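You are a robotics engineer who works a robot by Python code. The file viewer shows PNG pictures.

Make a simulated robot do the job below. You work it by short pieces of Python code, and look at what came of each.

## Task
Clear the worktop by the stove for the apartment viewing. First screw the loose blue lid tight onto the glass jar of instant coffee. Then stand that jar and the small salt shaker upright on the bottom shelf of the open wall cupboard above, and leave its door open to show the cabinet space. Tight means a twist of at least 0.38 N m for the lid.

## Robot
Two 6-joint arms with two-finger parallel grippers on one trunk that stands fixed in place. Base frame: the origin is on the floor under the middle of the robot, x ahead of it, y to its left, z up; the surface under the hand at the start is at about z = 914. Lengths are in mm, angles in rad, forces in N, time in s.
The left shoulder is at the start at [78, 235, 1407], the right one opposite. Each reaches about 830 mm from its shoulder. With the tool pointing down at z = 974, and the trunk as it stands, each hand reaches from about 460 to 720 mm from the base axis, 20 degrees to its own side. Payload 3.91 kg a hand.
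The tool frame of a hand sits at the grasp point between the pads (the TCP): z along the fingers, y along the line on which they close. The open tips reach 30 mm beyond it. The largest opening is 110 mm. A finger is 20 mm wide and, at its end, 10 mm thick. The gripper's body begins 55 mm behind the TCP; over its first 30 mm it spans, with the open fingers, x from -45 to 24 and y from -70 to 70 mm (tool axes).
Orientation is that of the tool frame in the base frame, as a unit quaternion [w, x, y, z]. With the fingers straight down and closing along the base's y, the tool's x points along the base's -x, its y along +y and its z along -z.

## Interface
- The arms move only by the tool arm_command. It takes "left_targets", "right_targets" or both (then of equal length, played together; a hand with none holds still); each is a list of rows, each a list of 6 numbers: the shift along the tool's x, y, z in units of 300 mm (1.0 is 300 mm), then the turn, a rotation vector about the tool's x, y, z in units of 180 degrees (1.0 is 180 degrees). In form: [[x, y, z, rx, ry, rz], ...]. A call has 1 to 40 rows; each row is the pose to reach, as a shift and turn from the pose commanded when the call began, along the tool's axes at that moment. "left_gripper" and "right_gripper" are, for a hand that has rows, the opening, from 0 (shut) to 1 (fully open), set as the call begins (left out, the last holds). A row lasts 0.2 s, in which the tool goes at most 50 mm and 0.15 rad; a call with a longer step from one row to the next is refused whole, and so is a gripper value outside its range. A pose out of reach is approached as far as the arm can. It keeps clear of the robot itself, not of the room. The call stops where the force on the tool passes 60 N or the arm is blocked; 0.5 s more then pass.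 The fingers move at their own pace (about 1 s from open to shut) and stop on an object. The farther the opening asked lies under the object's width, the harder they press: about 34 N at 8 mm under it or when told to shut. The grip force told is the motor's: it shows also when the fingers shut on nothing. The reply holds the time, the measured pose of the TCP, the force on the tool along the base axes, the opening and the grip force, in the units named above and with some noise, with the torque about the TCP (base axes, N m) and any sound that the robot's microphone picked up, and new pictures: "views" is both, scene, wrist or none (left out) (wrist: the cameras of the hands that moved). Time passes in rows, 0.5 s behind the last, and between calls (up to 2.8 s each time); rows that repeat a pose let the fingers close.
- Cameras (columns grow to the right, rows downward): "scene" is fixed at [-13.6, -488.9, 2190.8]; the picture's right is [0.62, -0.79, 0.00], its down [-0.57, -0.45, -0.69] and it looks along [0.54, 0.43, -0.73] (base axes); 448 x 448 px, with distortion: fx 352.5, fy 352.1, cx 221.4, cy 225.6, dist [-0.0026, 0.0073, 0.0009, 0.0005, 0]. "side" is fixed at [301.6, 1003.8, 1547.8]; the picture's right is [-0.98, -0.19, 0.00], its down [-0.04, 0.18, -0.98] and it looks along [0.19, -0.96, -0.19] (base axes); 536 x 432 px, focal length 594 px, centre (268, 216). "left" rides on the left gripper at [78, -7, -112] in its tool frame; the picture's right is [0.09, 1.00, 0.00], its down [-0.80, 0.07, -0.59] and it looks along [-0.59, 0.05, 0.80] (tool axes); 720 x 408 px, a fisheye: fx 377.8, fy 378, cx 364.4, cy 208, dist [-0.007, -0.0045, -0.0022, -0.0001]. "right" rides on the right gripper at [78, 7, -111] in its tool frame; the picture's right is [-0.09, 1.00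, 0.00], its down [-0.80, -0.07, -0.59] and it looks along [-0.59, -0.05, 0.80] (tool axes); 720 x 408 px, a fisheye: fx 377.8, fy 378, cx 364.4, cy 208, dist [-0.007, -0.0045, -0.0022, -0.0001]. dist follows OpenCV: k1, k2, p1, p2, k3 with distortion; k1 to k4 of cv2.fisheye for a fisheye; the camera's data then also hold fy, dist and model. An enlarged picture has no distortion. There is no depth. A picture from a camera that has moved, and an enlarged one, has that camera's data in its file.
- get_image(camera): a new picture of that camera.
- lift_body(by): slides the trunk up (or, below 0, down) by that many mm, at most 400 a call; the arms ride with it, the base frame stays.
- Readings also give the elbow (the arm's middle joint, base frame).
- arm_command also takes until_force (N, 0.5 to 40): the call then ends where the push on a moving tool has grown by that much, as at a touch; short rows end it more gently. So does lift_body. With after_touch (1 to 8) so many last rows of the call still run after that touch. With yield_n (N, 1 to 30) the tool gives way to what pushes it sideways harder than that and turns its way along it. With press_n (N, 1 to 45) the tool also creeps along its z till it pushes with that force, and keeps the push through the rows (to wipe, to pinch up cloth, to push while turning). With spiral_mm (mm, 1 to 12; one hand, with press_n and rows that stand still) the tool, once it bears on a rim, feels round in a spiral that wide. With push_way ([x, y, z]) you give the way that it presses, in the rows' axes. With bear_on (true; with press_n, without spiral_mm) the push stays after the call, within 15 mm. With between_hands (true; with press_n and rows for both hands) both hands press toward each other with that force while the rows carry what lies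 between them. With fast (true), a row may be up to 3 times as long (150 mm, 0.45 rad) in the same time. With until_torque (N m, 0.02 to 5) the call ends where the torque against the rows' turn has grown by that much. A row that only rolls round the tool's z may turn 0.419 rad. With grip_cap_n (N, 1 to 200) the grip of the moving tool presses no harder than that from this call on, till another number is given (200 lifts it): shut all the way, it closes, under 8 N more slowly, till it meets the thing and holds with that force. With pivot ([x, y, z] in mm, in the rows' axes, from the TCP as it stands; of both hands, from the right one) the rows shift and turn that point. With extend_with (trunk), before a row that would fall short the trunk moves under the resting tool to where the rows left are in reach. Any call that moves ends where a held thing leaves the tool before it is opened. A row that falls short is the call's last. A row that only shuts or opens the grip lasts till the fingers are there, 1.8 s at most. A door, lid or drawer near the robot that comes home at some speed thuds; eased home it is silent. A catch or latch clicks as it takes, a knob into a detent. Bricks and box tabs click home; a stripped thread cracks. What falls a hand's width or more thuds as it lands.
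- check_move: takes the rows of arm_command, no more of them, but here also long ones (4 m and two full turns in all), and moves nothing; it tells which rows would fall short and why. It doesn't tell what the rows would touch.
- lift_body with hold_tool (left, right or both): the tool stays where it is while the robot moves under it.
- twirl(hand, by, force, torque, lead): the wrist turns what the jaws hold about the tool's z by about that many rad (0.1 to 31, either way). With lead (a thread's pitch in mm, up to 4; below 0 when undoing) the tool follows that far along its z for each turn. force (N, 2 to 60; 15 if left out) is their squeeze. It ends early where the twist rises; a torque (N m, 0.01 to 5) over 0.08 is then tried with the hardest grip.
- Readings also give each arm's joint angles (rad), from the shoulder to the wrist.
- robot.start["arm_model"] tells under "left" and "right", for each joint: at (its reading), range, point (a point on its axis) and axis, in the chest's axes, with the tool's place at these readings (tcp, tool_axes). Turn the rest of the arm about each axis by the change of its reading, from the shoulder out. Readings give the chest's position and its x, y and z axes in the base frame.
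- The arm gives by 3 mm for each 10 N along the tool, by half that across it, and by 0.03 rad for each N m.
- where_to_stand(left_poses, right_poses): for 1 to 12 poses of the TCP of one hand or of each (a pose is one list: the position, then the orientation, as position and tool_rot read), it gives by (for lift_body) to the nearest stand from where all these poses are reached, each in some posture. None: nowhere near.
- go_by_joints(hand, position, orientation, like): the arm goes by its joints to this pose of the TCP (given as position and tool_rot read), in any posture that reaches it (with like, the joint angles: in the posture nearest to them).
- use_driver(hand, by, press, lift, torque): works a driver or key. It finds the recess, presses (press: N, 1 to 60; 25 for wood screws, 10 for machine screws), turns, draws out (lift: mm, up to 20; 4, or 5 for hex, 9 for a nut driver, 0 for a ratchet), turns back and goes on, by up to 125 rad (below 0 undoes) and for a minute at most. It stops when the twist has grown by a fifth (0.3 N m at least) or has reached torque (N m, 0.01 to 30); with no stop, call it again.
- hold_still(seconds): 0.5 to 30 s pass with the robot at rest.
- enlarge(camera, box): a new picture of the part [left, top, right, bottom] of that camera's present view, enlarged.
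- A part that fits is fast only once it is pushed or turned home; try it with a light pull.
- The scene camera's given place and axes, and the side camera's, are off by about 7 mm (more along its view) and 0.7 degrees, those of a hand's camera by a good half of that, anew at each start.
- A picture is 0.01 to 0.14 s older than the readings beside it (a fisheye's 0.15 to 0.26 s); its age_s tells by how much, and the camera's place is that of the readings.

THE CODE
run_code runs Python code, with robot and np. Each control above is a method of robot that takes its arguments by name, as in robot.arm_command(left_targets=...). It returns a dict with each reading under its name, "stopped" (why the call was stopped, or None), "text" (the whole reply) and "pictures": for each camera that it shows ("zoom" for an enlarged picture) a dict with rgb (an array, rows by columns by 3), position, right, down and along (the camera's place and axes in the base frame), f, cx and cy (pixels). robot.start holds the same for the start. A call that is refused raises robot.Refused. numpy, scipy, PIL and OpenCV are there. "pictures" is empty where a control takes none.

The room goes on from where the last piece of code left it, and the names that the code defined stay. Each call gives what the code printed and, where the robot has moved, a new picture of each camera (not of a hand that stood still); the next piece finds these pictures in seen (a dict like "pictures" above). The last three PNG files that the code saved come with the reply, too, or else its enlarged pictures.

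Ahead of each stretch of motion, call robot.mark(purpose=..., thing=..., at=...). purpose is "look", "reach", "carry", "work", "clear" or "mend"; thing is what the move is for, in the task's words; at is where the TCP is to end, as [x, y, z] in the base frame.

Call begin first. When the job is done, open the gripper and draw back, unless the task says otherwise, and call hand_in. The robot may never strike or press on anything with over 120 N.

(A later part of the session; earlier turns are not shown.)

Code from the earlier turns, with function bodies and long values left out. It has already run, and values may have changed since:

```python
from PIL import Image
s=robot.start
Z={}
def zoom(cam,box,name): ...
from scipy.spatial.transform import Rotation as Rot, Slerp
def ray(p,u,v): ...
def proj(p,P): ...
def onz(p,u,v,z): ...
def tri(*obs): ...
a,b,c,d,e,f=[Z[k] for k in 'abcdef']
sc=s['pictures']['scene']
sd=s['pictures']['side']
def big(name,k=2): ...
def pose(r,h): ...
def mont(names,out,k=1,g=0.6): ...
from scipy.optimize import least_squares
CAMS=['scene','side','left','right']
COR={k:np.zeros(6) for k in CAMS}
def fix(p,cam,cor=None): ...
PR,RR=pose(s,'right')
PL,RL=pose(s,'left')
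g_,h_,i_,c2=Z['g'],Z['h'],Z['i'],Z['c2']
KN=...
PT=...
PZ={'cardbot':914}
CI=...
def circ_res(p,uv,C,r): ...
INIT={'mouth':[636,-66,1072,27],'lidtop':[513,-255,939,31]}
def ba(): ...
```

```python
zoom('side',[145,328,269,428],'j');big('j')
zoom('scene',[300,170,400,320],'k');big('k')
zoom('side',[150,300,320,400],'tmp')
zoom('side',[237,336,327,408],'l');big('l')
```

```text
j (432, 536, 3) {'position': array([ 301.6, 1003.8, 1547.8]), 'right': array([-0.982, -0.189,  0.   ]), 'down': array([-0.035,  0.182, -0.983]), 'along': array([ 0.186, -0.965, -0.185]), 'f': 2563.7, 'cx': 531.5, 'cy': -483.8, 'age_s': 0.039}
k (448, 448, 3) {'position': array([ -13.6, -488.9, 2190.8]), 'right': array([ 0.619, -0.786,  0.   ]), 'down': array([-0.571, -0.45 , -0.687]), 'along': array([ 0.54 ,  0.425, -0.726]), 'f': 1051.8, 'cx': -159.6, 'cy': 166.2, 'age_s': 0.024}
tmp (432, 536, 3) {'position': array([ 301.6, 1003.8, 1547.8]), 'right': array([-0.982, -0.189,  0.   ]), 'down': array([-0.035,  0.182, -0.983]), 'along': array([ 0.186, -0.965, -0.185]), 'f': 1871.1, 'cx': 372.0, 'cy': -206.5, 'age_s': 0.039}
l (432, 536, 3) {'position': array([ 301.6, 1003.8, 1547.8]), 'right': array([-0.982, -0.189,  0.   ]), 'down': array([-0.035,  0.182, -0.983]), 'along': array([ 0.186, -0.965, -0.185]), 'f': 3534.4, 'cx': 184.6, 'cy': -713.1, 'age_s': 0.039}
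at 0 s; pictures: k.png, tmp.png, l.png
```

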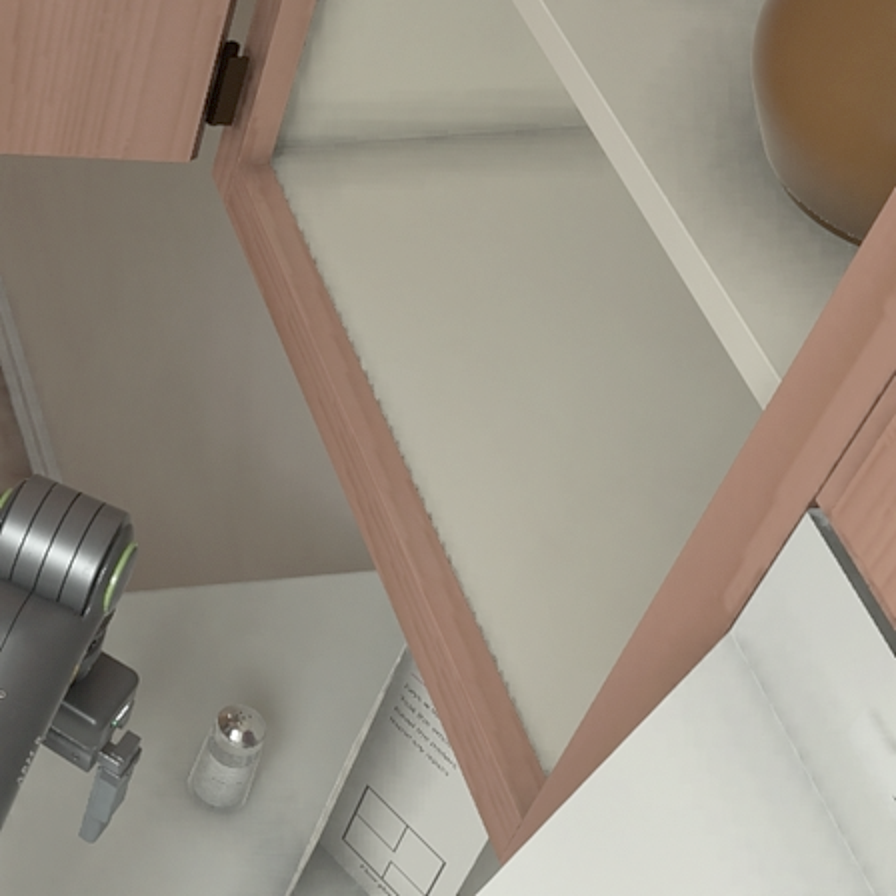

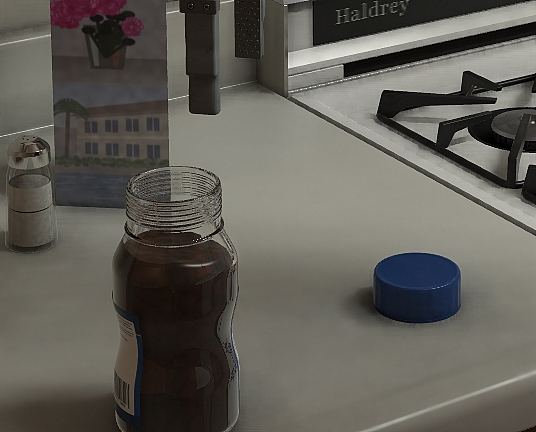

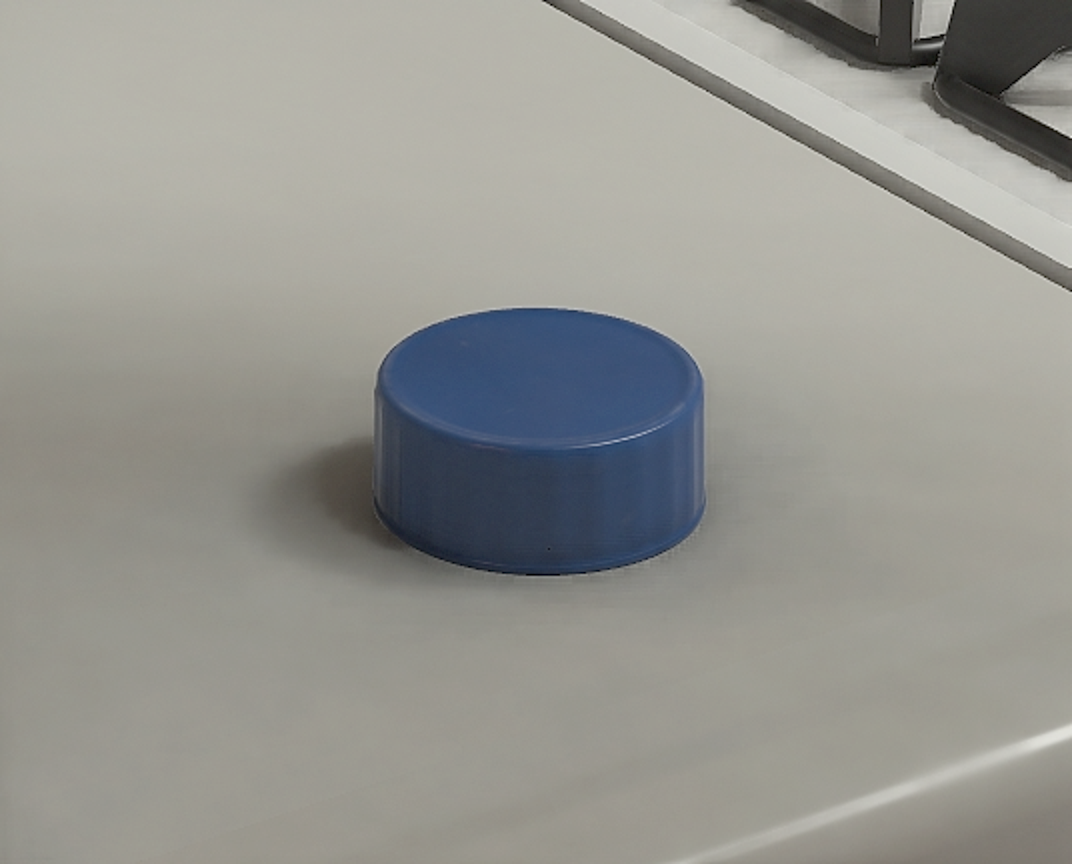

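View /workdir/runs/start0/j.png

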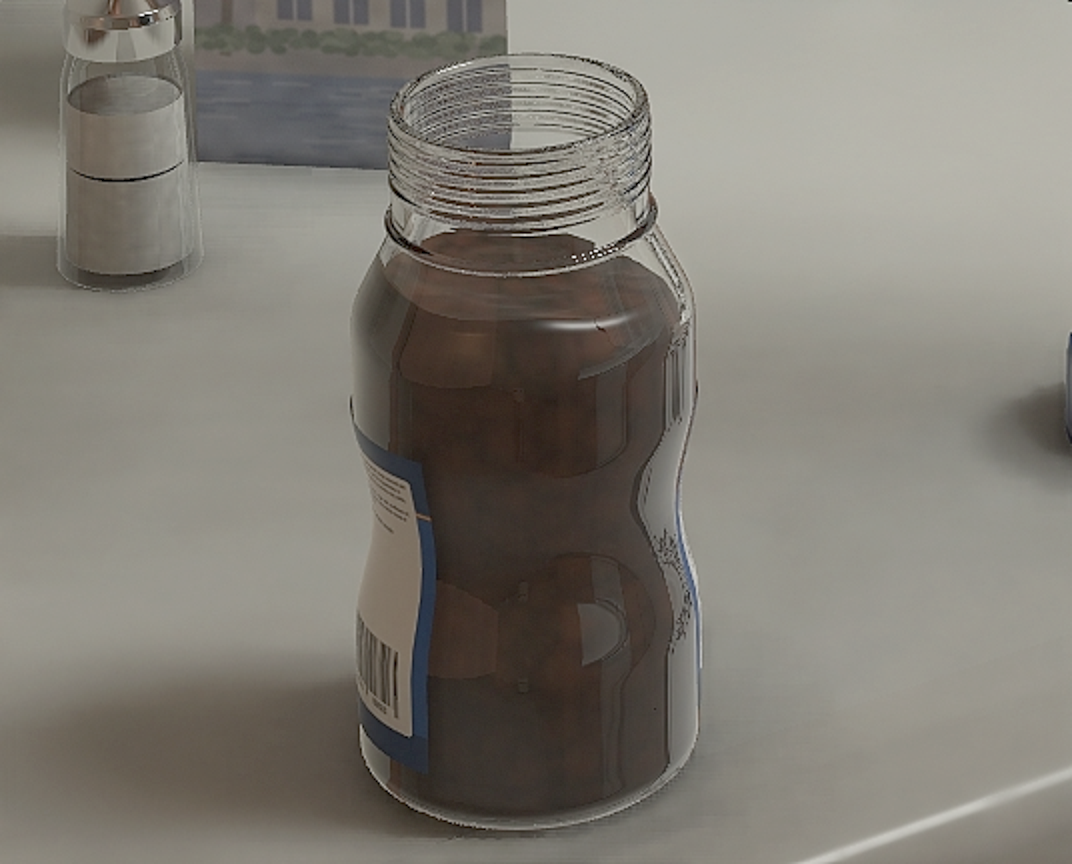

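```python
k_=fix(Z['k'],'scene');ii=fix(i_,'side');dd_=fix(d,'side');ee=fix(e,'scene');ll=fix(Z['l'],'side');SC=fix(sc,'scene');SD=fix(sd,'side')
print('inner right front bottom corner', tri((k_,528/2,815/2),(ii,681/2,766/2)))
for z in(1400,1405,1410):
    print(z,'L front',onz(k_,243/2,165/2,z),'L back',onz(k_,272/2,163/2,z),'R back',onz(k_,548/2,778/2,z),'R side',onz(ii,681/2,766/2,z),onz(ii,176/2,793/2,z))
A=onz(k_,243/2,165/2,1408);B=onz(k_,528/2,815/2,1408)
U=(A-B)/np.linalg.norm(A-B);N=np.array([U[1],-U[0],0]);print(A,B,U,N,np.linalg.norm(A-B),np.degrees(np.arctan2(N[1],N[0])))
def onpl(p,u,v,P0,n):
    o,d_=ray(p,u,v);return o+d_*((P0-o)@n)/(d_@n)
print('side rail top',onpl(ii,681/2,766/2,A,N),onpl(ii,176/2,793/2,A,N),'bottom',onpl(ii,735/2,823/2,A,N))
print('shelf2 underside',onpl(ii,162/2,290/2,A+22*N,N),onpl(ii,390/2,300/2,A+22*N,N),onpl(k_,765/2,408/2,A+22*N,N))
print('hood',tri((SC,340,338),(SD,349,98)),tri((SC,382,291),(SD,288,82)))
print('lid front foot',onz(ll,540/2,575/2,914),onz(ll,373/2,502/2,914),onz(ll,707/2,502/2,914))
bb=fix(b,'scene');print(onz(bb,150,335,914),onz(bb,175,300,937))
```

```text
inner right front bottom corner (array([ 574.298, -488.226, 1397.137]), [0.8, 0.8])
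1400 L front [ 863.059 -200.785 1400.   ] L back [ 874.56  -212.605 1400.   ] R back [ 595.601 -487.685 1400.   ] R side [ 567.307 -453.726 1400.   ] [ 776.459 -270.979 1400.   ]
1405 L front [ 857.51  -202.608 1405.   ] L back [ 868.937 -214.353 1405.   ] R back [ 591.752 -487.684 1405.   ] R side [ 557.875 -402.193 1405.   ] [ 759.625 -225.914 1405.   ]
1410 L front [ 851.96  -204.432 1410.   ] L back [ 863.314 -216.102 1410.   ] R back [ 587.903 -487.683 1410.   ] R side [ 548.444 -350.66  1410.   ] [ 742.791 -180.85  1410.   ]
[ 854.18  -203.702 1408.   ] [ 567.273 -488.145 1408.   ] [0.71  0.704 0.   ] [ 0.704 -0.71   0.   ] 404.0084062846841 -45.247094865228824
side rail top [ 572.633 -482.831 1397.176] [ 779.124 -278.114 1399.208] bottom [ 547.404 -507.843 1364.538]
shelf2 underside [ 787.273 -301.014 1632.608] [ 701.308 -386.241 1632.64 ] [ 598.222 -488.442 1639.368]
hood (array([ 377.554, -479.762, 1548.896]), [6.5, 6.5]) (array([ 521.83 , -500.715, 1579.238]), [19.1, 19.1])
lid front foot [ 501.54  -232.175  914.   ] [ 538.44  -255.993  914.   ] [ 474.637 -268.522  914.   ]
[ 482.547 -286.233  914.   ] [ 528.345 -289.786  937.   ]
at 0 s; pictures: none, as the robot has not moved
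```

```python
A=onz(k_,243/2,165/2,1399);B=onz(k_,528/2,815/2,1399);print(A,B)
for z in (1540,1560):print('hood corner',onz(SC,340,338,z))
print('hood on its side plane',onpl(SC,340,338,B-36*U,U),onpl(SD,349,98,B-36*U,U),onpl(SD,349,115,B-36*U,U))
jj=fix(Z['j'],'side');JAR=np.array([631.9,-72.1])
def axis_dist(p,u,v,C):
    o,d_=ray(p,u,v);t=((C-o[:2])@d_[:2])/(d_[:2]@d_[:2]);X=o+t*d_;return round(float(np.linalg.norm(X[:2]-C)),1),round(float(X[2]),1)
for uv in [(388,120),(651,105),(388,170),(652,160),(385,220),(658,208),(351,320),(696,310),(350,400),(699,390),(374,505),(682,500),(357,610),(702,600),(359,740),(699,730)]:
    print(uv,axis_dist(jj,uv[0]/2,uv[1]/2,JAR))
print('jar foot front',onz(jj,529/2,831/2,914),np.linalg.norm(onz(jj,529/2,831/2,914)[:2]-JAR))
SH=np.array([822.7,-310.7])
for uv in [(64,20),(182,20),(58,100),(192,100),(56,255),(204,255)]:print('shaker',axis_dist(jj,uv[0]/2,uv[1]/2,SH))
AM=s['arm_model'];CH=np.array(s['chest position']);CR=np.array(s['chest axes']).T
def fk(h,q,ch=None):
    m=AM[h];R=np.eye(3);t=np.zeros(3);pts=[]
    for j in range(7):
        p=np.array(m['point'][j]);ax=np.array(m['axis'][j]);pts.append(R@p+t)
        Rj=Rot.from_rotvec(ax*(q[j]-m['at'][j])).as_matrix()
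        t=R@(p-Rj@p)+t;R=R@Rj
    ch=CH if ch is None else ch
    return ch+CR@(R@m['tcp']+t),CR@R@np.array(m['tool_axes']).T,np.array([ch+CR@p for p in pts])
for h in('left','right'):print(fk(h,s[h+'_joint angles'])[:2])
IDX=[0,1,3,4,5,6]
def ik(h,P,R,q0,ch=None,lim=True):
    rg=np.array(AM[h]['range'])[IDX]
    def full(x):q=np.zeros(7);q[IDX]=x;return q
    def f_(x):
        p,r,_=fk(h,full(x),ch);return np.r_[p-P,200*Rot.from_matrix(r@R.T).as_rotvec()]
    x0=np.array(q0)[IDX]
    so=least_squares(f_,np.clip(x0,rg[:,0]+1e-4,rg[:,1]-1e-4),bounds=(rg[:,0],rg[:,1]),max_nfev=40) if lim else least_squares(f_,x0,max_nfev=40)
    return full(so.x),float(np.linalg.norm(so.fun))
def allik(h,P,R,ch=None,n=14):
    rg=np.array(AM[h]['range']);rs=np.random.RandomState(0);out=[]
    for _ in range(n):
        q,e_=ik(h,P,R,rs.uniform(rg[:,0],rg[:,1]),ch)
        if e_<1 and not any(np.abs(q-o).max()<.05 for o in out):out.append(q)
    return out
def ori(yaw,pitch,roll=0):
    # fingers along yaw, pitched down; roll 0: camera underneath, 180: camera on top
    y,p=np.radians([yaw,pitch]);z=np.array([np.cos(y)*np.cos(p),np.sin(y)*np.cos(p),-np.sin(p)])
    yy=np.array([-np.sin(y),np.cos(y),0]);return np.stack([np.cross(yy,z),yy,z],1)@Rot.from_rotvec([0,0,np.radians(roll)]).as_matrix()
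import time;t0=time.time()
for dz in(0,-100):
  for yaw,pit in((-45,0),(-45,20),(-60,10)):
    for ro in(0,180):
        print(dz,yaw,pit,ro,[(q.round(2),fk('left',q,CH+[0,0,dz])[2][3].round()) for q in allik('left',np.r_[JAR,990],ori(yaw,pit,ro),CH+[0,0,dz],8)])
print(time.time()-t0)
```

```text
[ 864.169 -200.42  1399.   ] [ 573.945 -488.152 1399.   ]
hood corner [ 375.336 -480.029 1540.   ]
hood corner [ 363.422 -480.262 1560.   ]
hood on its side plane [ 512.54  -477.348 1309.677] [ 375.299 -338.917 1551.166] [ 374.201 -337.81  1514.311]
(388, 120) (30.7, 1072.6)
(651, 105) (29.8, 1073.6)
(388, 170) (31.0, 1060.3)
(652, 160) (29.8, 1060.0)
(385, 220) (31.9, 1048.1)
(658, 208) (31.1, 1048.1)
(351, 320) (40.3, 1024.0)
(696, 310) (39.6, 1022.6)
(350, 400) (41.0, 1004.2)
(699, 390) (40.1, 1002.5)
(374, 505) (36.1, 977.4)
(682, 500) (35.8, 974.9)
(357, 610) (40.6, 951.3)
(702, 600) (40.2, 949.3)
(359, 740) (40.9, 918.1)
(699, 730) (39.2, 915.9)
jar foot front [621.731 -34.413 914.   ] 39.0352038965382
shaker (17.4, 988.6)
shaker (15.7, 986.1)
shaker (19.9, 964.6)
shaker (17.9, 961.7)
shaker (22.0, 917.4)
shaker (19.9, 914.0)
(array([ 389.06 ,  562.788, 1530.842]), array([[-1.   ,  0.001,  0.004],
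       [ 0.001,  1.   ,  0.002],
       [-0.004,  0.002, -1.   ]]))
(array([ 636.513, -235.436, 1120.064]), array([[-1.   ,  0.002,  0.004],
       [ 0.002,  1.   , -0.001],
       [-0.004, -0.001, -1.   ]]))
0 -45 0 0 [(array([ 0.47, -0.24,  0.  ,  0.74, -1.2 ,  0.6 ,  0.9 ]), array([ 245.,  142., 1110.])), (array([ 0.47, -0.24,  0.  ,  0.74,  1.95, -0.6 , -2.24]), array([ 245.,  142., 1110.]))]
0 -45 0 180 [(array([ 0.47, -0.24,  0.  ,  0.74, -1.2 ,  0.6 , -2.24]), array([ 245.,  142., 1110.])), (array([ 0.47, -0.24,  0.  ,  0.74,  1.94, -0.6 ,  0.9 ]), array([ 245.,  142., 1110.]))]
0 -45 20 0 [(array([ 0.43, -0.28,  0.  ,  1.03, -2.29,  0.57,  1.92]), array([ 229.,  128., 1107.])), (array([ 0.43, -0.28,  0.  ,  1.03,  0.85, -0.57, -1.22]), array([ 229.,  128., 1107.]))]
0 -45 20 180 [(array([ 0.43, -0.28,  0.  ,  1.03, -2.29,  0.57, -1.22]), array([ 229.,  128., 1107.])), (array([ 0.43, -0.28,  0.  ,  1.03,  0.85, -0.57,  1.92]), array([ 229.,  128., 1107.]))]
0 -60 10 0 [(array([ 0.56, -0.17,  0.  ,  0.75, -1.66,  0.78,  1.35]), array([ 274.,  160., 1122.])), (array([ 0.56, -0.17,  0.  ,  0.75,  1.49, -0.78, -1.79]), array([ 274.,  160., 1122.]))]
0 -60 10 180 [(array([ 0.56, -0.17,  0.  ,  0.75, -1.66,  0.78, -1.79]), array([ 274.,  160., 1122.])), (array([ 0.56, -0.17,  0.  ,  0.75,  1.49, -0.78,  1.35]), array([ 274.,  160., 1122.]))]
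-100 -45 0 0 [(array([ 0.38, -0.3 ,  0.  ,  1.22, -1.88,  0.59,  1.62]), array([ 214.,  123., 1002.])), (array([ 0.38, -0.3 ,  0.  ,  1.22,  1.26, -0.59, -1.52]), array([ 214.,  123., 1002.]))]
-100 -45 0 180 [(array([ 0.38, -0.3 ,  0.  ,  1.22, -1.88,  0.59, -1.52]), array([ 214.,  123., 1002.])), (array([ 0.38, -0.3 ,  0.  ,  1.22,  1.26, -0.59,  1.62]), array([ 214.,  123., 1002.]))]
-100 -45 20 0 [(array([ 0.42, -0.34,  0.  ,  1.37, -2.62,  0.83,  2.27]), array([ 224.,  110., 1011.])), (array([ 0.42, -0.34,  0.  ,  1.37,  0.53, -0.83, -0.87]), array([ 224.,  110., 1011.]))]
-100 -45 20 180 [(array([ 0.42, -0.34,  0.  ,  1.37, -2.62,  0.83, -0.87]), array([ 224.,  110., 1011.])), (array([ 0.42, -0.34,  0.  ,  1.37,  0.53, -0.83,  2.27]), array([ 224.,  110., 1011.]))]
-100 -60 10 0 [(array([ 0.49, -0.21,  0.  ,  1.19, -2.04,  0.89,  1.85]), array([ 254.,  150., 1012.])), (array([ 0.49, -0.21,  0.  ,  1.19,  1.1 , -0.89, -1.29]), array([ 254.,  150., 1012.]))]
-100 -60 10 180 [(array([ 0.49, -0.21,  0.  ,  1.19, -2.04,  0.89, -1.29]), array([ 254.,  150., 1012.])), (array([ 0.49, -0.21,  0.  ,  1.19,  1.1 , -0.89,  1.85]), array([ 254.,  150., 1012.]))]
2.612764835357666
at 0 s; pictures: none, as the robot has not moved
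```

```python
print('walls',onz(SC,170,134,0),onz(SC,28,141,0),onz(SC,3,195,0))
DOWN=ori(0,90)
for dz in(0,20,38):
    for z in(1085,1110,1130):
        q,e_=ik('right',np.r_[JAR,z]+[-3.4,-3.2,4],DOWN,s['right_joint angles'],CH+[0,0,dz],lim=False);print(dz,z,q.round(2),round(e_,1))
    print('  lid',ik('right',np.array([506,-263,950]),DOWN,s['right_joint angles'],CH+[0,0,dz],lim=False)[0].round(2),ik('right',np.array([506,-263,1000]),DOWN,s['right_joint angles'],CH+[0,0,dz],lim=False)[0].round(2))
    for yaw,pit in((-50,15),(-60,15)):print('  left',yaw,pit,ik('left',np.r_[JAR,977],ori(yaw,pit),[.5,-.2,0,.8,1.2,-.7,-1.5],CH+[0,0,dz]))
RLg=ori(-55,15);PLg=np.r_[JAR,977]-5*RLg[:,2];PLpre=PLg-120*RLg[:,2]
q1,e_=ik('left',PLpre,RLg,[.5,-.2,0,.8,1.2,-.7,-1.5]);q0=np.array(s['left_joint angles']);print(PLpre,q1,e_)
for t in np.linspace(0,1,11):
    p,r,pts=fk('left',q0+(q1-q0)*t);v=(PLpre-PL)/np.linalg.norm(PLpre-PL)
    print(round(t,1),p.round(),pts[5].round(),pts[3].round(),round(np.linalg.norm(np.cross(p-PL,v))))
for nm,Pp,dz,lst in(('jar',np.r_[JAR,1000],0,((0,15),(20,15),(-20,15))),('shelf',np.array([790,-360,1490]),0,((-20,15),(-35,15))),('shaker',np.r_[SH,965],-170,((-25,25),(-25,35))),('shelf2',np.array([720,-420,1455]),-170,((-30,25),(-30,35)))):
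    for yaw,pit in lst:
        print(nm,yaw,pit,[(q.round(2),fk('right',q,CH+[0,0,dz])[2][3].round()) for q in allik('right',Pp,ori(yaw,pit),CH+[0,0,dz],10) if q[5]<0])
```

```text
walls [2348.865 2092.186    0.   ] [1282.947 3207.357    0.   ] [ 654.082 2584.899    0.   ]
0 1085 [ 0.9  -0.12  0.    1.05  0.01 -1.91  0.29] 0.0
0 1110 [ 0.93 -0.12  0.    1.09  0.02 -1.98  0.3 ] 0.0
0 1130 [ 0.95 -0.11  0.    1.12  0.04 -2.02  0.31] 0.0
  lid [ 0.34  0.15  0.    1.49  0.16 -1.82  0.07] [ 0.38  0.18  0.    1.61  0.2  -1.97  0.11]
  left -50 15 (array([ 0.471, -0.234,  0.   ,  0.878,  1.247, -0.596, -1.587]), 5.739532647058459e-13)
  left -60 15 (array([ 0.563, -0.177,  0.   ,  0.75 ,  1.355, -0.762, -1.693]), 4.177541447356766e-11)
20 1085 [ 0.88 -0.13  0.    1.02  0.   -1.86  0.29] 0.0
20 1110 [ 0.9  -0.12  0.    1.06  0.01 -1.93  0.29] 0.0
20 1130 [ 0.93 -0.12  0.    1.09  0.02 -1.98  0.3 ] 0.0
  lid [ 0.33  0.14  0.    1.43  0.15 -1.75  0.06] [ 0.36  0.17  0.    1.56  0.18 -1.91  0.09]
  left -50 15 (array([ 0.503, -0.222,  0.   ,  0.759,  1.398, -0.571, -1.747]), 4.687803855049944e-13)
  left -60 15 (array([ 0.606, -0.167,  0.   ,  0.605,  1.486, -0.742, -1.845]), 8.648734184532386e-11)
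38 1085 [ 0.87 -0.13  0.    0.98 -0.   -1.81  0.29] 0.0
38 1110 [ 0.89 -0.13  0.    1.03  0.01 -1.88  0.29] 0.0
38 1130 [ 0.91 -0.12  0.    1.06  0.01 -1.93  0.29] 0.0
  lid [ 0.33  0.14  0.    1.38  0.14 -1.7   0.05] [ 0.35  0.16  0.    1.52  0.17 -1.86  0.08]
  left -50 15 (array([ 0.545, -0.211,  0.   ,  0.626,  1.57 , -0.559, -1.924]), 4.374703293389093e-11)
  left -60 15 (array([ 0.675, -0.158,  0.   ,  0.414,  1.655, -0.737, -2.035]), 8.226201716861077e-13)
[ 562.646   26.805 1009.352] [ 0.199 -0.1    0.     1.408  1.125 -0.932 -1.329] 3.0270828142925595e-13
0.0 [ 389.  563. 1531.] [ 388.  562. 1721.] [ 118.  474. 1661.] 7
0.1 [ 389.  611. 1449.] [ 376.  631. 1638.] [ 107.  530. 1596.] 89
0.2 [ 394.  634. 1357.] [ 369.  674. 1541.] [ 100.  567. 1518.] 172
0.3 [ 406.  631. 1260.] [ 369.  689. 1437.] [  98.  585. 1433.] 239
0.4 [ 424.  599. 1167.] [ 376.  677. 1334.] [ 102.  580. 1347.] 285
0.5 [ 446.  542. 1084.] [ 388.  637. 1238.] [ 110.  554. 1264.] 304
0.6 [ 473.  462. 1019.] [ 404.  572. 1157.] [ 122.  509. 1191.] 296
0.7 [500. 364. 976.] [ 421.  489. 1095.] [ 136.  446. 1132.] 259
0.8 [526. 254. 959.] [ 437.  390. 1057.] [ 149.  370. 1091.] 194
0.9 [548. 139. 970.] [ 450.  284. 1045.] [ 161.  285. 1069.] 106
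1.0 [ 563.   27. 1009.] [ 457.  177. 1058.] [ 168.  198. 1069.] 0
jar 0 15 [(array([ 0.21, -0.33,  0.  ,  1.29, -0.92, -0.24,  0.63]), array([ 164., -119., 1087.]))]
jar 20 15 [(array([ 0.22, -0.19,  0.  ,  1.33,  0.61, -0.35, -0.83]), array([ 172., -167., 1075.]))]
jar -20 15 []
shelf -20 15 [(array([ 1.18,  0.46,  0.  ,  1.27, -0.06, -1.24,  0.37]), array([ 420., -329., 1328.]))]
shelf -35 15 [(array([ 1.25,  0.36,  0.  ,  1.16, -0.4 , -1.31,  0.54]), array([ 432., -291., 1339.]))]
shaker -25 25 [(array([ 0.89,  0.17,  0.  ,  0.78, -0.54, -0.73,  0.83]), array([ 377., -257., 1039.]))]
shaker -25 35 [(array([ 0.96,  0.2 ,  0.  ,  0.73, -0.33, -0.86,  0.69]), array([ 392., -260., 1062.]))]
shelf2 -30 25 [(array([ 1.51,  0.6 ,  0.  ,  1.14, -0.03, -1.63,  0.29]), array([ 426., -348., 1284.]))]
shelf2 -30 35 [(array([ 1.63,  0.6 ,  0.  ,  0.94, -0.01, -1.71,  0.27]), array([ 423., -337., 1323.]))]
at 0 s; pictures: none, as the robot has not moved
```

```python
def quat(R):
    x,y,z,w=Rot.from_matrix(R).as_quat();return [w,x,y,z]
CMD={'left':pose(s,'left'),'right':pose(s,'right')};last=s
def show(r,hs=('left','right')):
    print('t',r['clock'],'stopped',r['stopped'],'chest',r['chest position'])
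    for h in hs:
        p,R=pose(r,h);print(h,p,'z',R[:,2],'y',R[:,1],'F',r[h+'_contact_force'],'M',r[h+'_moment'],'gap',r[h+'_finger_gap'],r[h+'_grasp_force'],'q',r[h+'_joint angles'])
    known=('clock','left_','right_','trunk travel','chest')
    for ln in r['text'].split('\n'):
        if not ln.startswith(known):print('  >',ln)
def dense(h,wps,blend=40,start=None):
    # waypoints (P,R or None) -> dense path with rounded corners
    P0,R0=start or CMD[h];Ps=[P0]+[np.array(w[0],float) for w in wps]
    L=np.r_[0,np.cumsum([max(np.linalg.norm(Ps[i+1]-Ps[i]),1e-3) for i in range(len(wps))])]
    ks=[0]+[i+1 for i,w in enumerate(wps) if w[1] is not None];Rs=[R0]+[w[1] for w in wps if w[1] is not None]
    if ks[-1]!=len(wps):ks.append(len(wps));Rs.append(Rs[-1])
    u=np.linspace(0,L[-1],1500);X=np.stack([np.interp(u,L,np.array(Ps)[:,k]) for k in range(3)],1)
    for i in range(1,len(wps)):
        r=min(blend,(L[i]-L[i-1])/2,(L[i+1]-L[i])/2);m=abs(u-L[i])<r;t=((u[m]-L[i]+r)/(2*r))[:,None]
        a_=Ps[i]+(Ps[i-1]-Ps[i])*r/(L[i]-L[i-1]);b_=Ps[i]+(Ps[i+1]-Ps[i])*r/(L[i+1]-L[i])
        X[m]=(1-t)**2*a_+2*t*(1-t)*Ps[i]+t*t*b_
    return X,Slerp(L[ks],Rot.from_matrix(np.array(Rs)))(u)
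def sample(X,Rr,step=35,rstep=.125,n=None):
    c=np.r_[0,np.cumsum(np.maximum(np.linalg.norm(np.diff(X,axis=0),axis=1)/step,(Rr[:-1].inv()*Rr[1:]).magnitude()/rstep))]
    n0=int(np.ceil(c[-1]+1.4));n=max(n or 0,n0,3)
    w=np.ones(n);w[0]=.5;w[-1]=.35;w[-2]=.75
    idx=np.clip(np.searchsorted(c,np.cumsum(w)/w.sum()*c[-1]),0,len(c)-1);idx[-1]=len(c)-1
    return [(X[i],Rr[int(i)].as_matrix()) for i in idx]
def rows(h,ps):
    P0,R0=CMD[h]
    return [[float(v) for v in np.r_[R0.T@(p-P0)/300,Rot.from_matrix(R0.T@R).as_rotvec()/np.pi]] for p,R in ps]
def plan(step=35,rstep=.125,blend=40,**w):
    D={h:dense(h,w[h],blend) for h in w};n=max(len(sample(*D[h],step,rstep)) for h in D)
    return {h:sample(*D[h],step,rstep,n) for h in D}
def sim(pl,every=2,dz=0,q0=None,chk=True):
    ch=np.array(last['chest position'])
    for h,ps in pl.items():
        q=np.array(last[h+'_joint angles']);off=pose(last,h)[0]-fk(h,q,ch)[0]
        if q0 is not None:q=q0
        for i,(p,R) in enumerate(ps):
            q,e_=ik(h,p-off,R,q,ch+[0,0,dz]);pts=fk(h,q,ch+[0,0,dz])[2]
            if i%every==0 or i==len(ps)-1 or e_>1:print(h,i,p.round(),q.round(2),'el',pts[3].round(),'wr',pts[5].round(),round(e_,1))
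    if chk:print(robot.check_move(**{h+'_targets':rows(h,ps) for h,ps in pl.items()})['text'])
    return q
def run(pl,**kw):
    global last
    r=robot.arm_command(**{h+'_targets':rows(h,ps) for h,ps in pl.items()},**kw);last=r
    for h,ps in pl.items():
        m=pose(r,h)
        CMD[h]=m if (r['stopped'] or 'press_n' in kw or 'yield_n' in kw or np.linalg.norm(m[0]-ps[-1][0])>6) else ps[-1]
    show(r,tuple(pl));return r
def sync(r,hs=('left','right')):
    global last;last=r
    for h in hs:CMD[h]=pose(r,h)
    show(r)
ch=CH+[0,0,20]
for W,Rw in((np.array([470,330,1100.]),ori(-40,35)),(np.array([470,400,1130.]),ori(-35,40)),(np.array([480,250,1080.]),ori(-45,25))):
    q1,e_=ik('left',W,Rw,[0,.6,0,1.5,1.5,-1.2,-1],ch);p0=fk('left',q0,ch)[0];v=(W-p0)/np.linalg.norm(W-p0)
    T=np.array([fk('left',q0+(q1-q0)*t,ch)[0] for t in np.linspace(0,1,21)])
    print(W,q1,round(e_,1),np.linalg.norm(np.cross(T-p0,v),axis=1).max().round(),T.min(0).round(),T.max(0).round())
```

```text
[ 470.  330. 1100.] [-0.103  0.779  0.     1.931  1.287 -0.887 -0.616] 0.0 159.0 [ 389.  330. 1096.] [ 470.  608. 1551.]
[ 470.  400. 1130.] [-0.13   1.044  0.     1.896  1.419 -0.809 -0.512] 0.0 124.0 [ 389.  400. 1130.] [ 470.  606. 1551.]
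[ 480.  250. 1080.] [-0.077  0.49   0.     1.89   1.276 -0.905 -0.857] 0.0 195.0 [ 389.  250. 1065.] [ 480.  609. 1551.]
at 0 s; pictures: none, as the robot has not moved
```

```python
RLg=ori(-50,15);PLg=np.r_[JAR,977]-5*RLg[:,2];PLpre=PLg-100*RLg[:,2]
robot.mark(purpose='reach',thing='glass jar of instant coffee',at=PLg.tolist())
r=robot.lift_body(by=20);sync(r)
r=robot.go_by_joints(hand='left',position=[470,330,1100],orientation=quat(ori(-40,35)),like=[-0.103,0.779,0,1.931,1.287,-0.887,-0.616]);sync(r)
LID=np.array([506.5,-263.])
def down(roll):return DOWN@Rot.from_rotvec([0,0,roll]).as_matrix()
pl=plan(left=[(PLpre-50*RLg[:,2],None),(PLpre,RLg)],right=[(np.r_[LID+[25,5],1010],None),(np.r_[LID,990],down(-1.45))])
sim(pl)
```

```text
t 1.0 stopped None chest [5.3, 1.5, 1427.7]
left [ 395.4  564.3 1546.8] z [-0.002 -0.002 -1.   ] y [-0.002  1.    -0.002] F [0.3, 0.3, 0.1] M [0.02, 0.02, 0.01] gap 110.1 0.1 q [-0.112, 2.395, 0.0, 1.215, 2.391, -1.724, -0.269]
right [ 642.5 -233.9 1137.4] z [-0.004 -0.002 -1.   ] y [-0.     1.    -0.002] F [0.6, -0.3, 0.1] M [0.0, -0.01, 0.01] gap 110.1 0.1 q [0.852, 0.199, 0.0, 1.192, 0.241, -2.023, 0.145]
t 5.2 stopped None chest [6.6, 1.2, 1425.9]
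left [ 470.2  329.7 1101.7] z [ 0.628 -0.524 -0.575] y [ 0.639  0.769 -0.003] F [-0.6, 0.0, -0.2] M [-0.02, 0.0, 0.01] gap 110.1 0.0 q [-0.119, 0.791, 0.0, 1.955, 1.279, -0.878, -0.593]
right [ 642.4 -234.  1137.8] z [-0.002 -0.002 -1.   ] y [-0.     1.    -0.002] F [-0.4, -0.2, 0.1] M [-0.01, 0.01, -0.01] gap 110.1 0.1 q [0.853, 0.199, 0.0, 1.192, 0.239, -2.023, 0.147]
left 0 [ 473.  316. 1098.] [-0.11  0.74  0.    1.96  1.25 -0.9  -0.6 ] el [  66.  469. 1166.] wr [ 350.  416. 1205.] 0.0
left 2 [ 485.  264. 1082.] [-0.06  0.52  0.    1.94  1.13 -0.97 -0.66] el [  78.  410. 1123.] wr [ 360.  371. 1180.] 0.0
left 4 [ 497.  211. 1067.] [-0.03  0.33  0.    1.9   1.04 -1.   -0.77] el [  89.  346. 1094.] wr [ 372.  325. 1156.] 0.0
left 6 [ 509.  158. 1051.] [-0.01  0.15  0.    1.83  0.98 -1.   -0.9 ] el [  98.  286. 1080.] wr [ 384.  279. 1131.] 0.0
left 8 [ 521.  105. 1035.] [ 0.02 -0.    0.    1.72  0.96 -0.97 -1.05] el [ 107.  233. 1076.] wr [ 397.  232. 1105.] 0.0
left 10 [ 534.   52. 1020.] [ 0.06 -0.12  0.    1.58  0.98 -0.91 -1.21] el [ 120.  191. 1080.] wr [ 411.  185. 1080.] 0.0
left 12 [ 561.   13. 1007.] [ 0.15 -0.17  0.    1.39  1.07 -0.82 -1.36] el [ 150.  173. 1088.] wr [ 438.  151. 1058.] 0.0
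left 13 [ 567.    6. 1004.] [ 0.17 -0.18  0.    1.35  1.09 -0.81 -1.39] el [ 158.  171. 1089.] wr [ 445.  144. 1053.] 0.0
right 0 [ 637. -235. 1132.] [ 0.83  0.2   0.    1.2   0.24 -2.01  0.09] el [ 366. -272. 1213.] wr [ 634. -238. 1320.] 4.1
right 1 [ 627. -237. 1120.] [ 0.79  0.2   0.    1.25  0.24 -2.01 -0.03] el [ 355. -274. 1201.] wr [ 623. -240. 1308.] 4.1
right 2 [ 616. -240. 1108.] [ 0.74  0.19  0.    1.29  0.23 -2.01 -0.15] el [ 344. -275. 1189.] wr [ 612. -242. 1297.] 3.6
right 3 [ 606. -242. 1096.] [ 0.7   0.19  0.    1.33  0.23 -2.01 -0.27] el [ 333. -277. 1179.] wr [ 601. -244. 1285.] 2.5
right 4 [ 595. -244. 1083.] [ 0.66  0.19  0.    1.37  0.22 -2.01 -0.38] el [ 322. -278. 1169.] wr [ 591. -246. 1274.] 0.9
right 6 [ 574. -249. 1059.] [ 0.58  0.18  0.    1.43  0.21 -1.99 -0.62] el [ 298. -280. 1150.] wr [ 570. -250. 1250.] 0.0
right 8 [ 553. -253. 1035.] [ 0.5   0.17  0.    1.47  0.2  -1.96 -0.87] el [ 274. -282. 1134.] wr [ 549. -255. 1226.] 0.0
right 10 [ 532. -258. 1011.] [ 0.42  0.17  0.    1.52  0.18 -1.93 -1.11] el [ 250. -284. 1120.] wr [ 527. -260. 1202.] 0.0
right 12 [ 511. -262.  993.] [ 0.35  0.16  0.    1.56  0.18 -1.9  -1.32] el [ 226. -285. 1109.] wr [ 506. -264. 1184.] 0.0
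right 13 [ 506. -263.  990.] [ 0.34  0.16  0.    1.57  0.18 -1.9  -1.36] el [ 221. -286. 1107.] wr [ 502. -265. 1181.] 0.0
every row is in reach
at 5 s; pictures: scene, right, left, side
```

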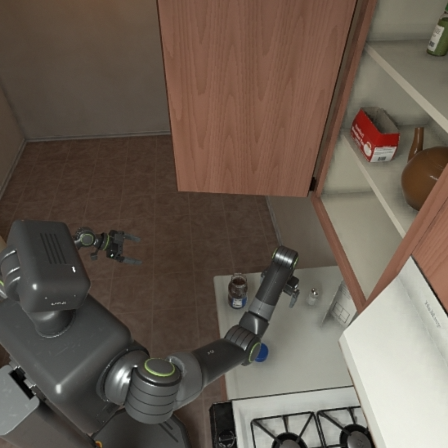

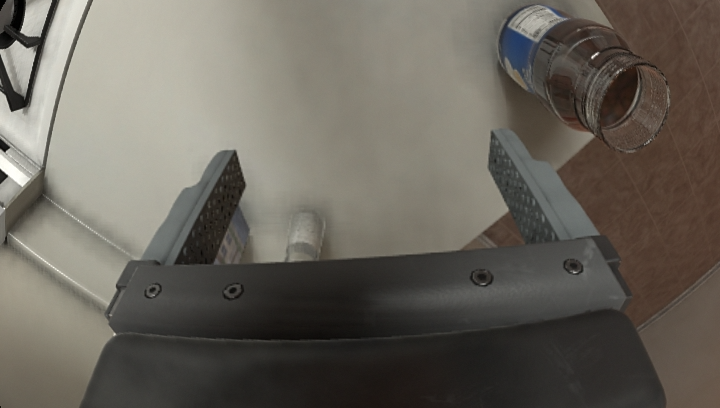

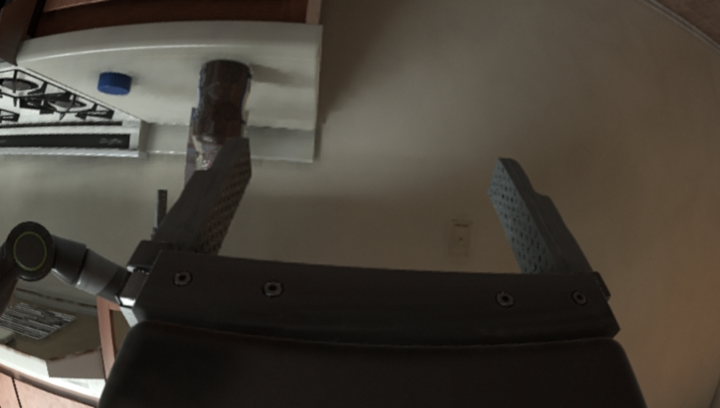

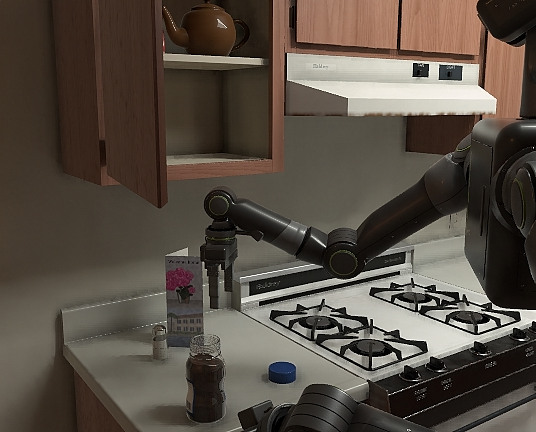

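```python
L1=fix(seen['left'],'left');R1=fix(seen['right'],'right')
print('edge N',[round(onz(L1,u,v,900)@N) for u,v in((100,33),(200,29),(300,32))],'jar N',np.r_[JAR,0]@N,'lid',onz(L1,114,88,940))
zoom('right',[480,0,720,200],'f2');zoom('side',[150,40,300,190],'cup');zoom('left',[80,40,260,180],'c3')
pl=plan(left=[(PLpre-50*RLg[:,2],None),(PLpre,RLg)],right=[(np.array([620,-239,1080]),None),(np.r_[LID+[25,5],1005],None),(np.r_[LID,990],down(-1.45))])
robot.mark(purpose='reach',thing='blue lid (right hand) and glass jar (left hand)',at=[*LID.tolist(),948])
r=run(pl,right_gripper=0.82)
zoom('right',[250,20,470,240],'lid1');zoom('left',[230,0,510,280],'jar1')
mont(['lid1','jar1'],'m1.png')
```

```text
edge N [383, 389, 389] jar N 496.0914499254963 lid [ 502.077 -239.476  940.   ]
f2 (720, 720, 3) {'position': array([ 563.6, -226.7, 1248.1]), 'right': array([ 0.088,  0.996, -0.002]), 'down': array([ 0.801, -0.07 ,  0.594]), 'along': array([ 0.592, -0.054, -0.804]), 'f': 502.3, 'cx': -159.1, 'cy': 622.4, 'age_s': 0.221}
cup (432, 536, 3) {'position': array([ 301.6, 1003.8, 1547.8]), 'right': array([-0.982, -0.189,  0.   ]), 'down': array([-0.035,  0.182, -0.983]), 'along': array([ 0.186, -0.965, -0.185]), 'f': 1709.2, 'cx': 391.8, 'cy': 506.9, 'age_s': 0.046}
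c3 (720, 720, 3) {'position': array([ 359.8,  410.6, 1100.8]), 'right': array([ 0.598,  0.798, -0.075]), 'down': array([0.027, 0.073, 0.997]), 'along': array([ 0.801, -0.598,  0.022]), 'f': 944.6, 'cx': 988.3, 'cy': 687.8, 'age_s': 0.193}
t 9.2 stopped None chest [6.0, -0.8, 1426.0]
left [ 564.1    3.8 1002.6] z [ 0.617 -0.742 -0.262] y [ 0.769  0.64  -0.   ] F [-0.1, -0.2, 0.1] M [-0.01, 0.01, 0.0] gap 110.1 0.1 q [0.168, -0.176, 0.0, 1.347, 1.094, -0.808, -1.4]
right [ 504.6 -262.9  988.9] z [-0.001  0.004 -1.   ] y [-0.993  0.12   0.002] F [-0.1, 0.5, 0.2] M [0.03, 0.0, -0.03] gap 89.9 0.1 q [0.337, 0.161, 0.0, 1.567, 0.176, -1.892, -1.361]
  > left joints allow a turn about the tool's z of: [1.571, -4.363]
  > right joints allow a turn about the tool's z of: [4.363, -1.571]
lid1 (720, 720, 3) {'position': array([ 488.5, -341.9, 1100.2]), 'right': array([-0.978,  0.21 ,  0.001]), 'down': array([0.168, 0.784, 0.598]), 'along': array([ 0.125,  0.584, -0.802]), 'f': 1092.6, 'cx': 375.2, 'cy': 620.3, 'age_s': 0.235}
jar1 (720, 720, 3) {'position': array([478.1,  97.8, 954.7]), 'right': array([ 0.749,  0.656, -0.086]), 'down': array([-0.179,  0.325,  0.928]), 'along': array([ 0.637, -0.68 ,  0.361]), 'f': 819.8, 'cx': 343.8, 'cy': 545.0, 'age_s': 0.207}
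at 9 s; pictures: scene, right, left, side, lid1.png, jar1.png, m1.png
```

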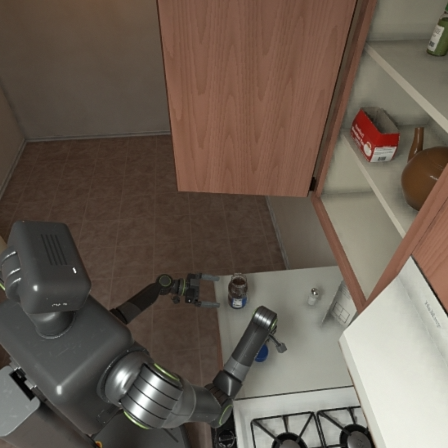

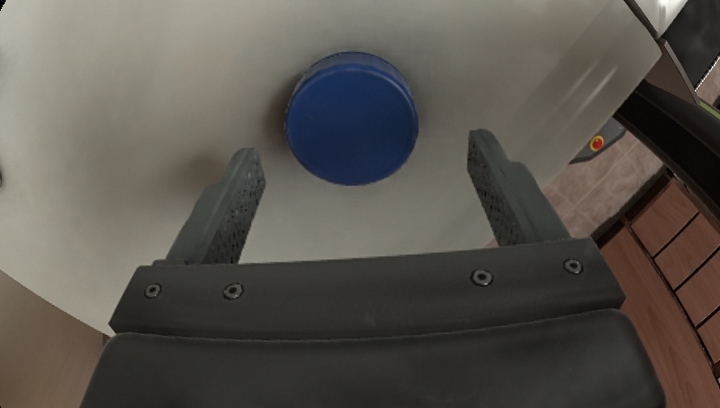

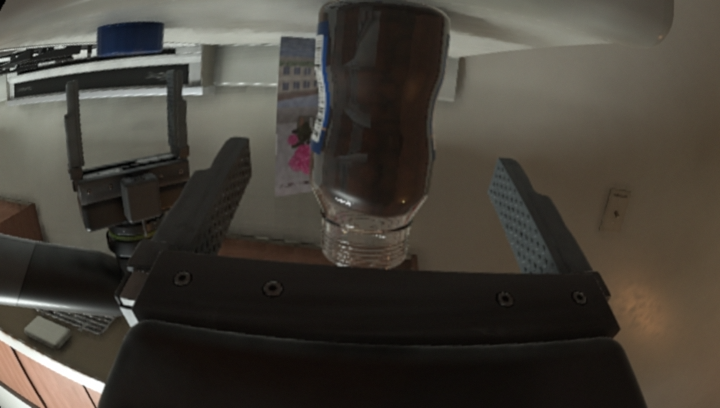

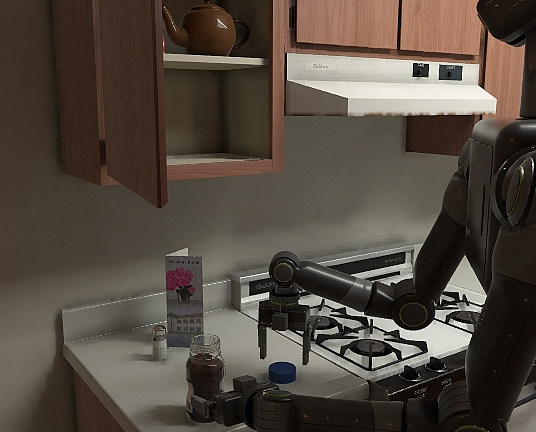

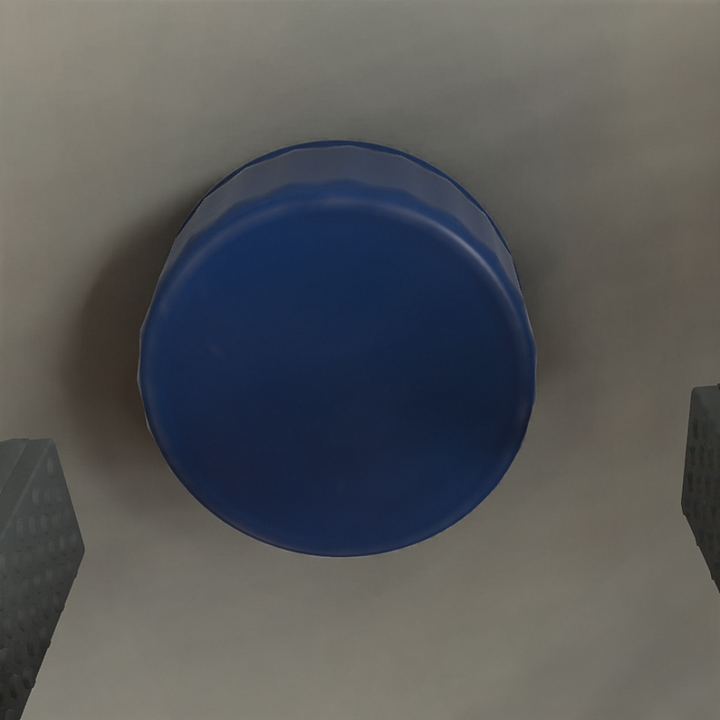

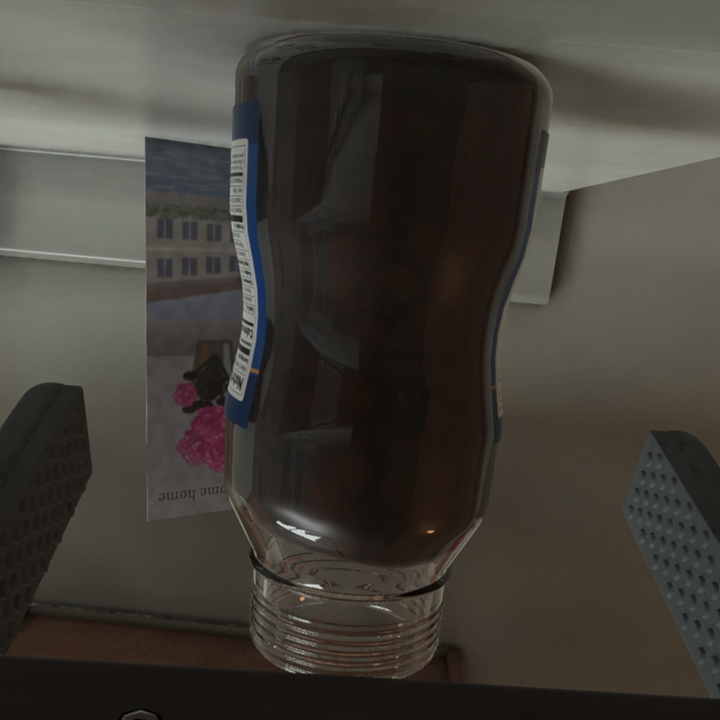

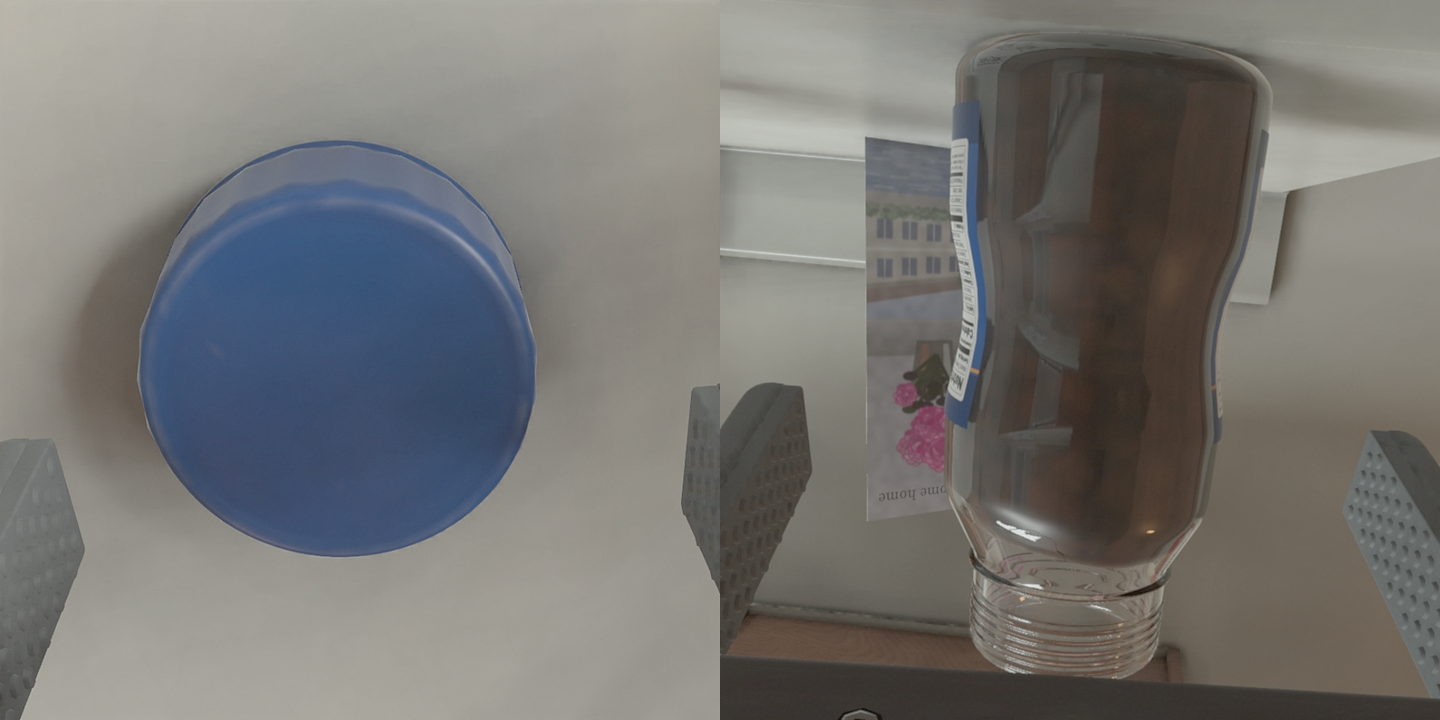

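```python
l1=Z['lid1'];j1=Z['jar1']
CI['lidtop']=[('side',Z['l'],[(u/2,v/2) for u,v in[(378,378),(420,331),(540,307),(660,331),(703,378)]]),('right',l1,[(140,380),(172,473),(250,535),(345,557),(430,537),(500,481),(535,385)])]
CI['lidbot']=[('side',Z['l'],[(u/2,v/2) for u,v in[(373,505),(420,552),(540,575),(660,552),(707,503)]]),('right',l1,[(188,218),(230,174),(290,146),(340,140),(400,150),(460,187),(505,240)])]
INIT['lidbot']=[506,-263,914,33];INIT['lidtop']=[506,-263,940,32];INIT['mouth']=[632,-72,1075,29];PZ['lidbot']=914
PT['cardbot']=[('side',Z['j'],197/2,161/2),('left',c,367,514)]
PT['cardb0']=[('left',j1,145,136),('scene',b,329,232)];PZ['cardb0']=914
CI['bead']=[('left',j1,[(249,553),(270,580),(340,598),(420,595),(451,575)]),('side',Z['j'],[(u/2,v/2) for u,v in[(385,220),(430,262),(520,277),(620,255),(658,208)]])];INIT['bead']=[632,-72,1048,31.5]
CI['mouth'].append(('left',j1,[(262,652),(295,672),(405,675),(428,660)]))
PT['door'].append(('left',j1,0,0));PT['door'].pop()
P=ba()
J1=fix(j1,'left')
for uv in[(235,95),(552,105),(231,200),(535,230),(240,300),(506,325),(224,430),(494,460)]:print(axis_dist(J1,*uv,P['mouth'][:2]))
```

```text
kn side 1.0; kn side 0.4; kn side 0.5; kn side 0.4; kn scene 1.2; kn left 1.2; kn left 1.1; kn right 0.3; kn right 0.3; kn right 0.6; kn right 0.2; kn left 0.1; kn left 0.2; kn left 0.7; kn left 0.1; shtop side 1.2; shtop scene 0.2; shtop left 0.9; cardtop1 side 0.3; cardtop1 left 0.3; cardtop2 side 0.2; cardtop2 left 0.2; cardbot side 2.6; cardbot left 2.5; door side 0.0; door left 0.0; mouth side 0.1; mouth scene 0.8; mouth left 0.7; cardb0 left 1.1; cardb0 scene 0.5; 
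 mouth side [ 0.7  0.4  0.8 -0. ]
 mouth right [ 0.2  0.5  2.3  0.1  0.3  0.6 -0.3 -0.8]
 mouth left [ 0.1  0.4 -2.4 -0.3  0.3 -0.4]
 mouth left [1.3 1.6 1.  0.1]
 lidtop side [ 0.1 -0.2  0.1  0.1 -0.1]
 lidtop right [-0.1  0.2 -0.2  0.  -0.   0.1  0.1]
 lidbot side [-0.4  0.4  0.4  0.2 -0.3]
 lidbot right [-0.2  0.1  0.2  0.2  0.3 -0.3 -0.2]
 bead left [ 0.4 -0.   0.5 -0.  -0.3]
 bead side [ 0.1 -0.8  0.2  0.2  0.5]
scene [ 0.613 -0.11   7.01  -0.006  0.005 -0.001]
side [ 0.536  5.644  4.926 -0.004  0.003  0.001]
left [-4.383 -3.276 -5.027 -0.003 -0.004  0.005]
right [ 2.299 -1.405  1.087 -0.001 -0.005 -0.001]
shtop [ 823.3 -311.8  998.1] [1.2 1.4 1.3]
cardtop1 [ 828.6 -382.3 1158.6] [3.5 7.2 3.1]
cardtop2 [ 797.6 -469.9 1159.5] [3.5 8.2 3.3]
cardbot [ 832.7 -380.   914.6] [1.8 2.9 1.4]
door [ 615.5  197.8 1389.7] [1.9 3.  1.5]
cardb0 [ 739.8 -394.7  912.3] [1.2 1.6 1.1]
mouth [ 633.1  -72.9 1074.6   28.6] [0.5 0.6 0.6 0.3]
lidtop [ 508.9 -269.3  935.8   31.7] [0.5 0.9 1.1 0.5]
lidbot [ 509.1 -268.6  911.8   33.2] [0.6 0.9 1.2 0.7]
bead [ 633.7  -73.4 1046.    31.4] [0.8 1.  0.6 0.5]
(38.7, 923.0)
(40.2, 919.4)
(38.9, 947.0)
(40.7, 948.0)
(35.8, 971.7)
(37.0, 972.2)
(39.2, 1007.5)
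(39.2, 1009.4)
at 9 s; pictures: none, as the robot has not moved
```

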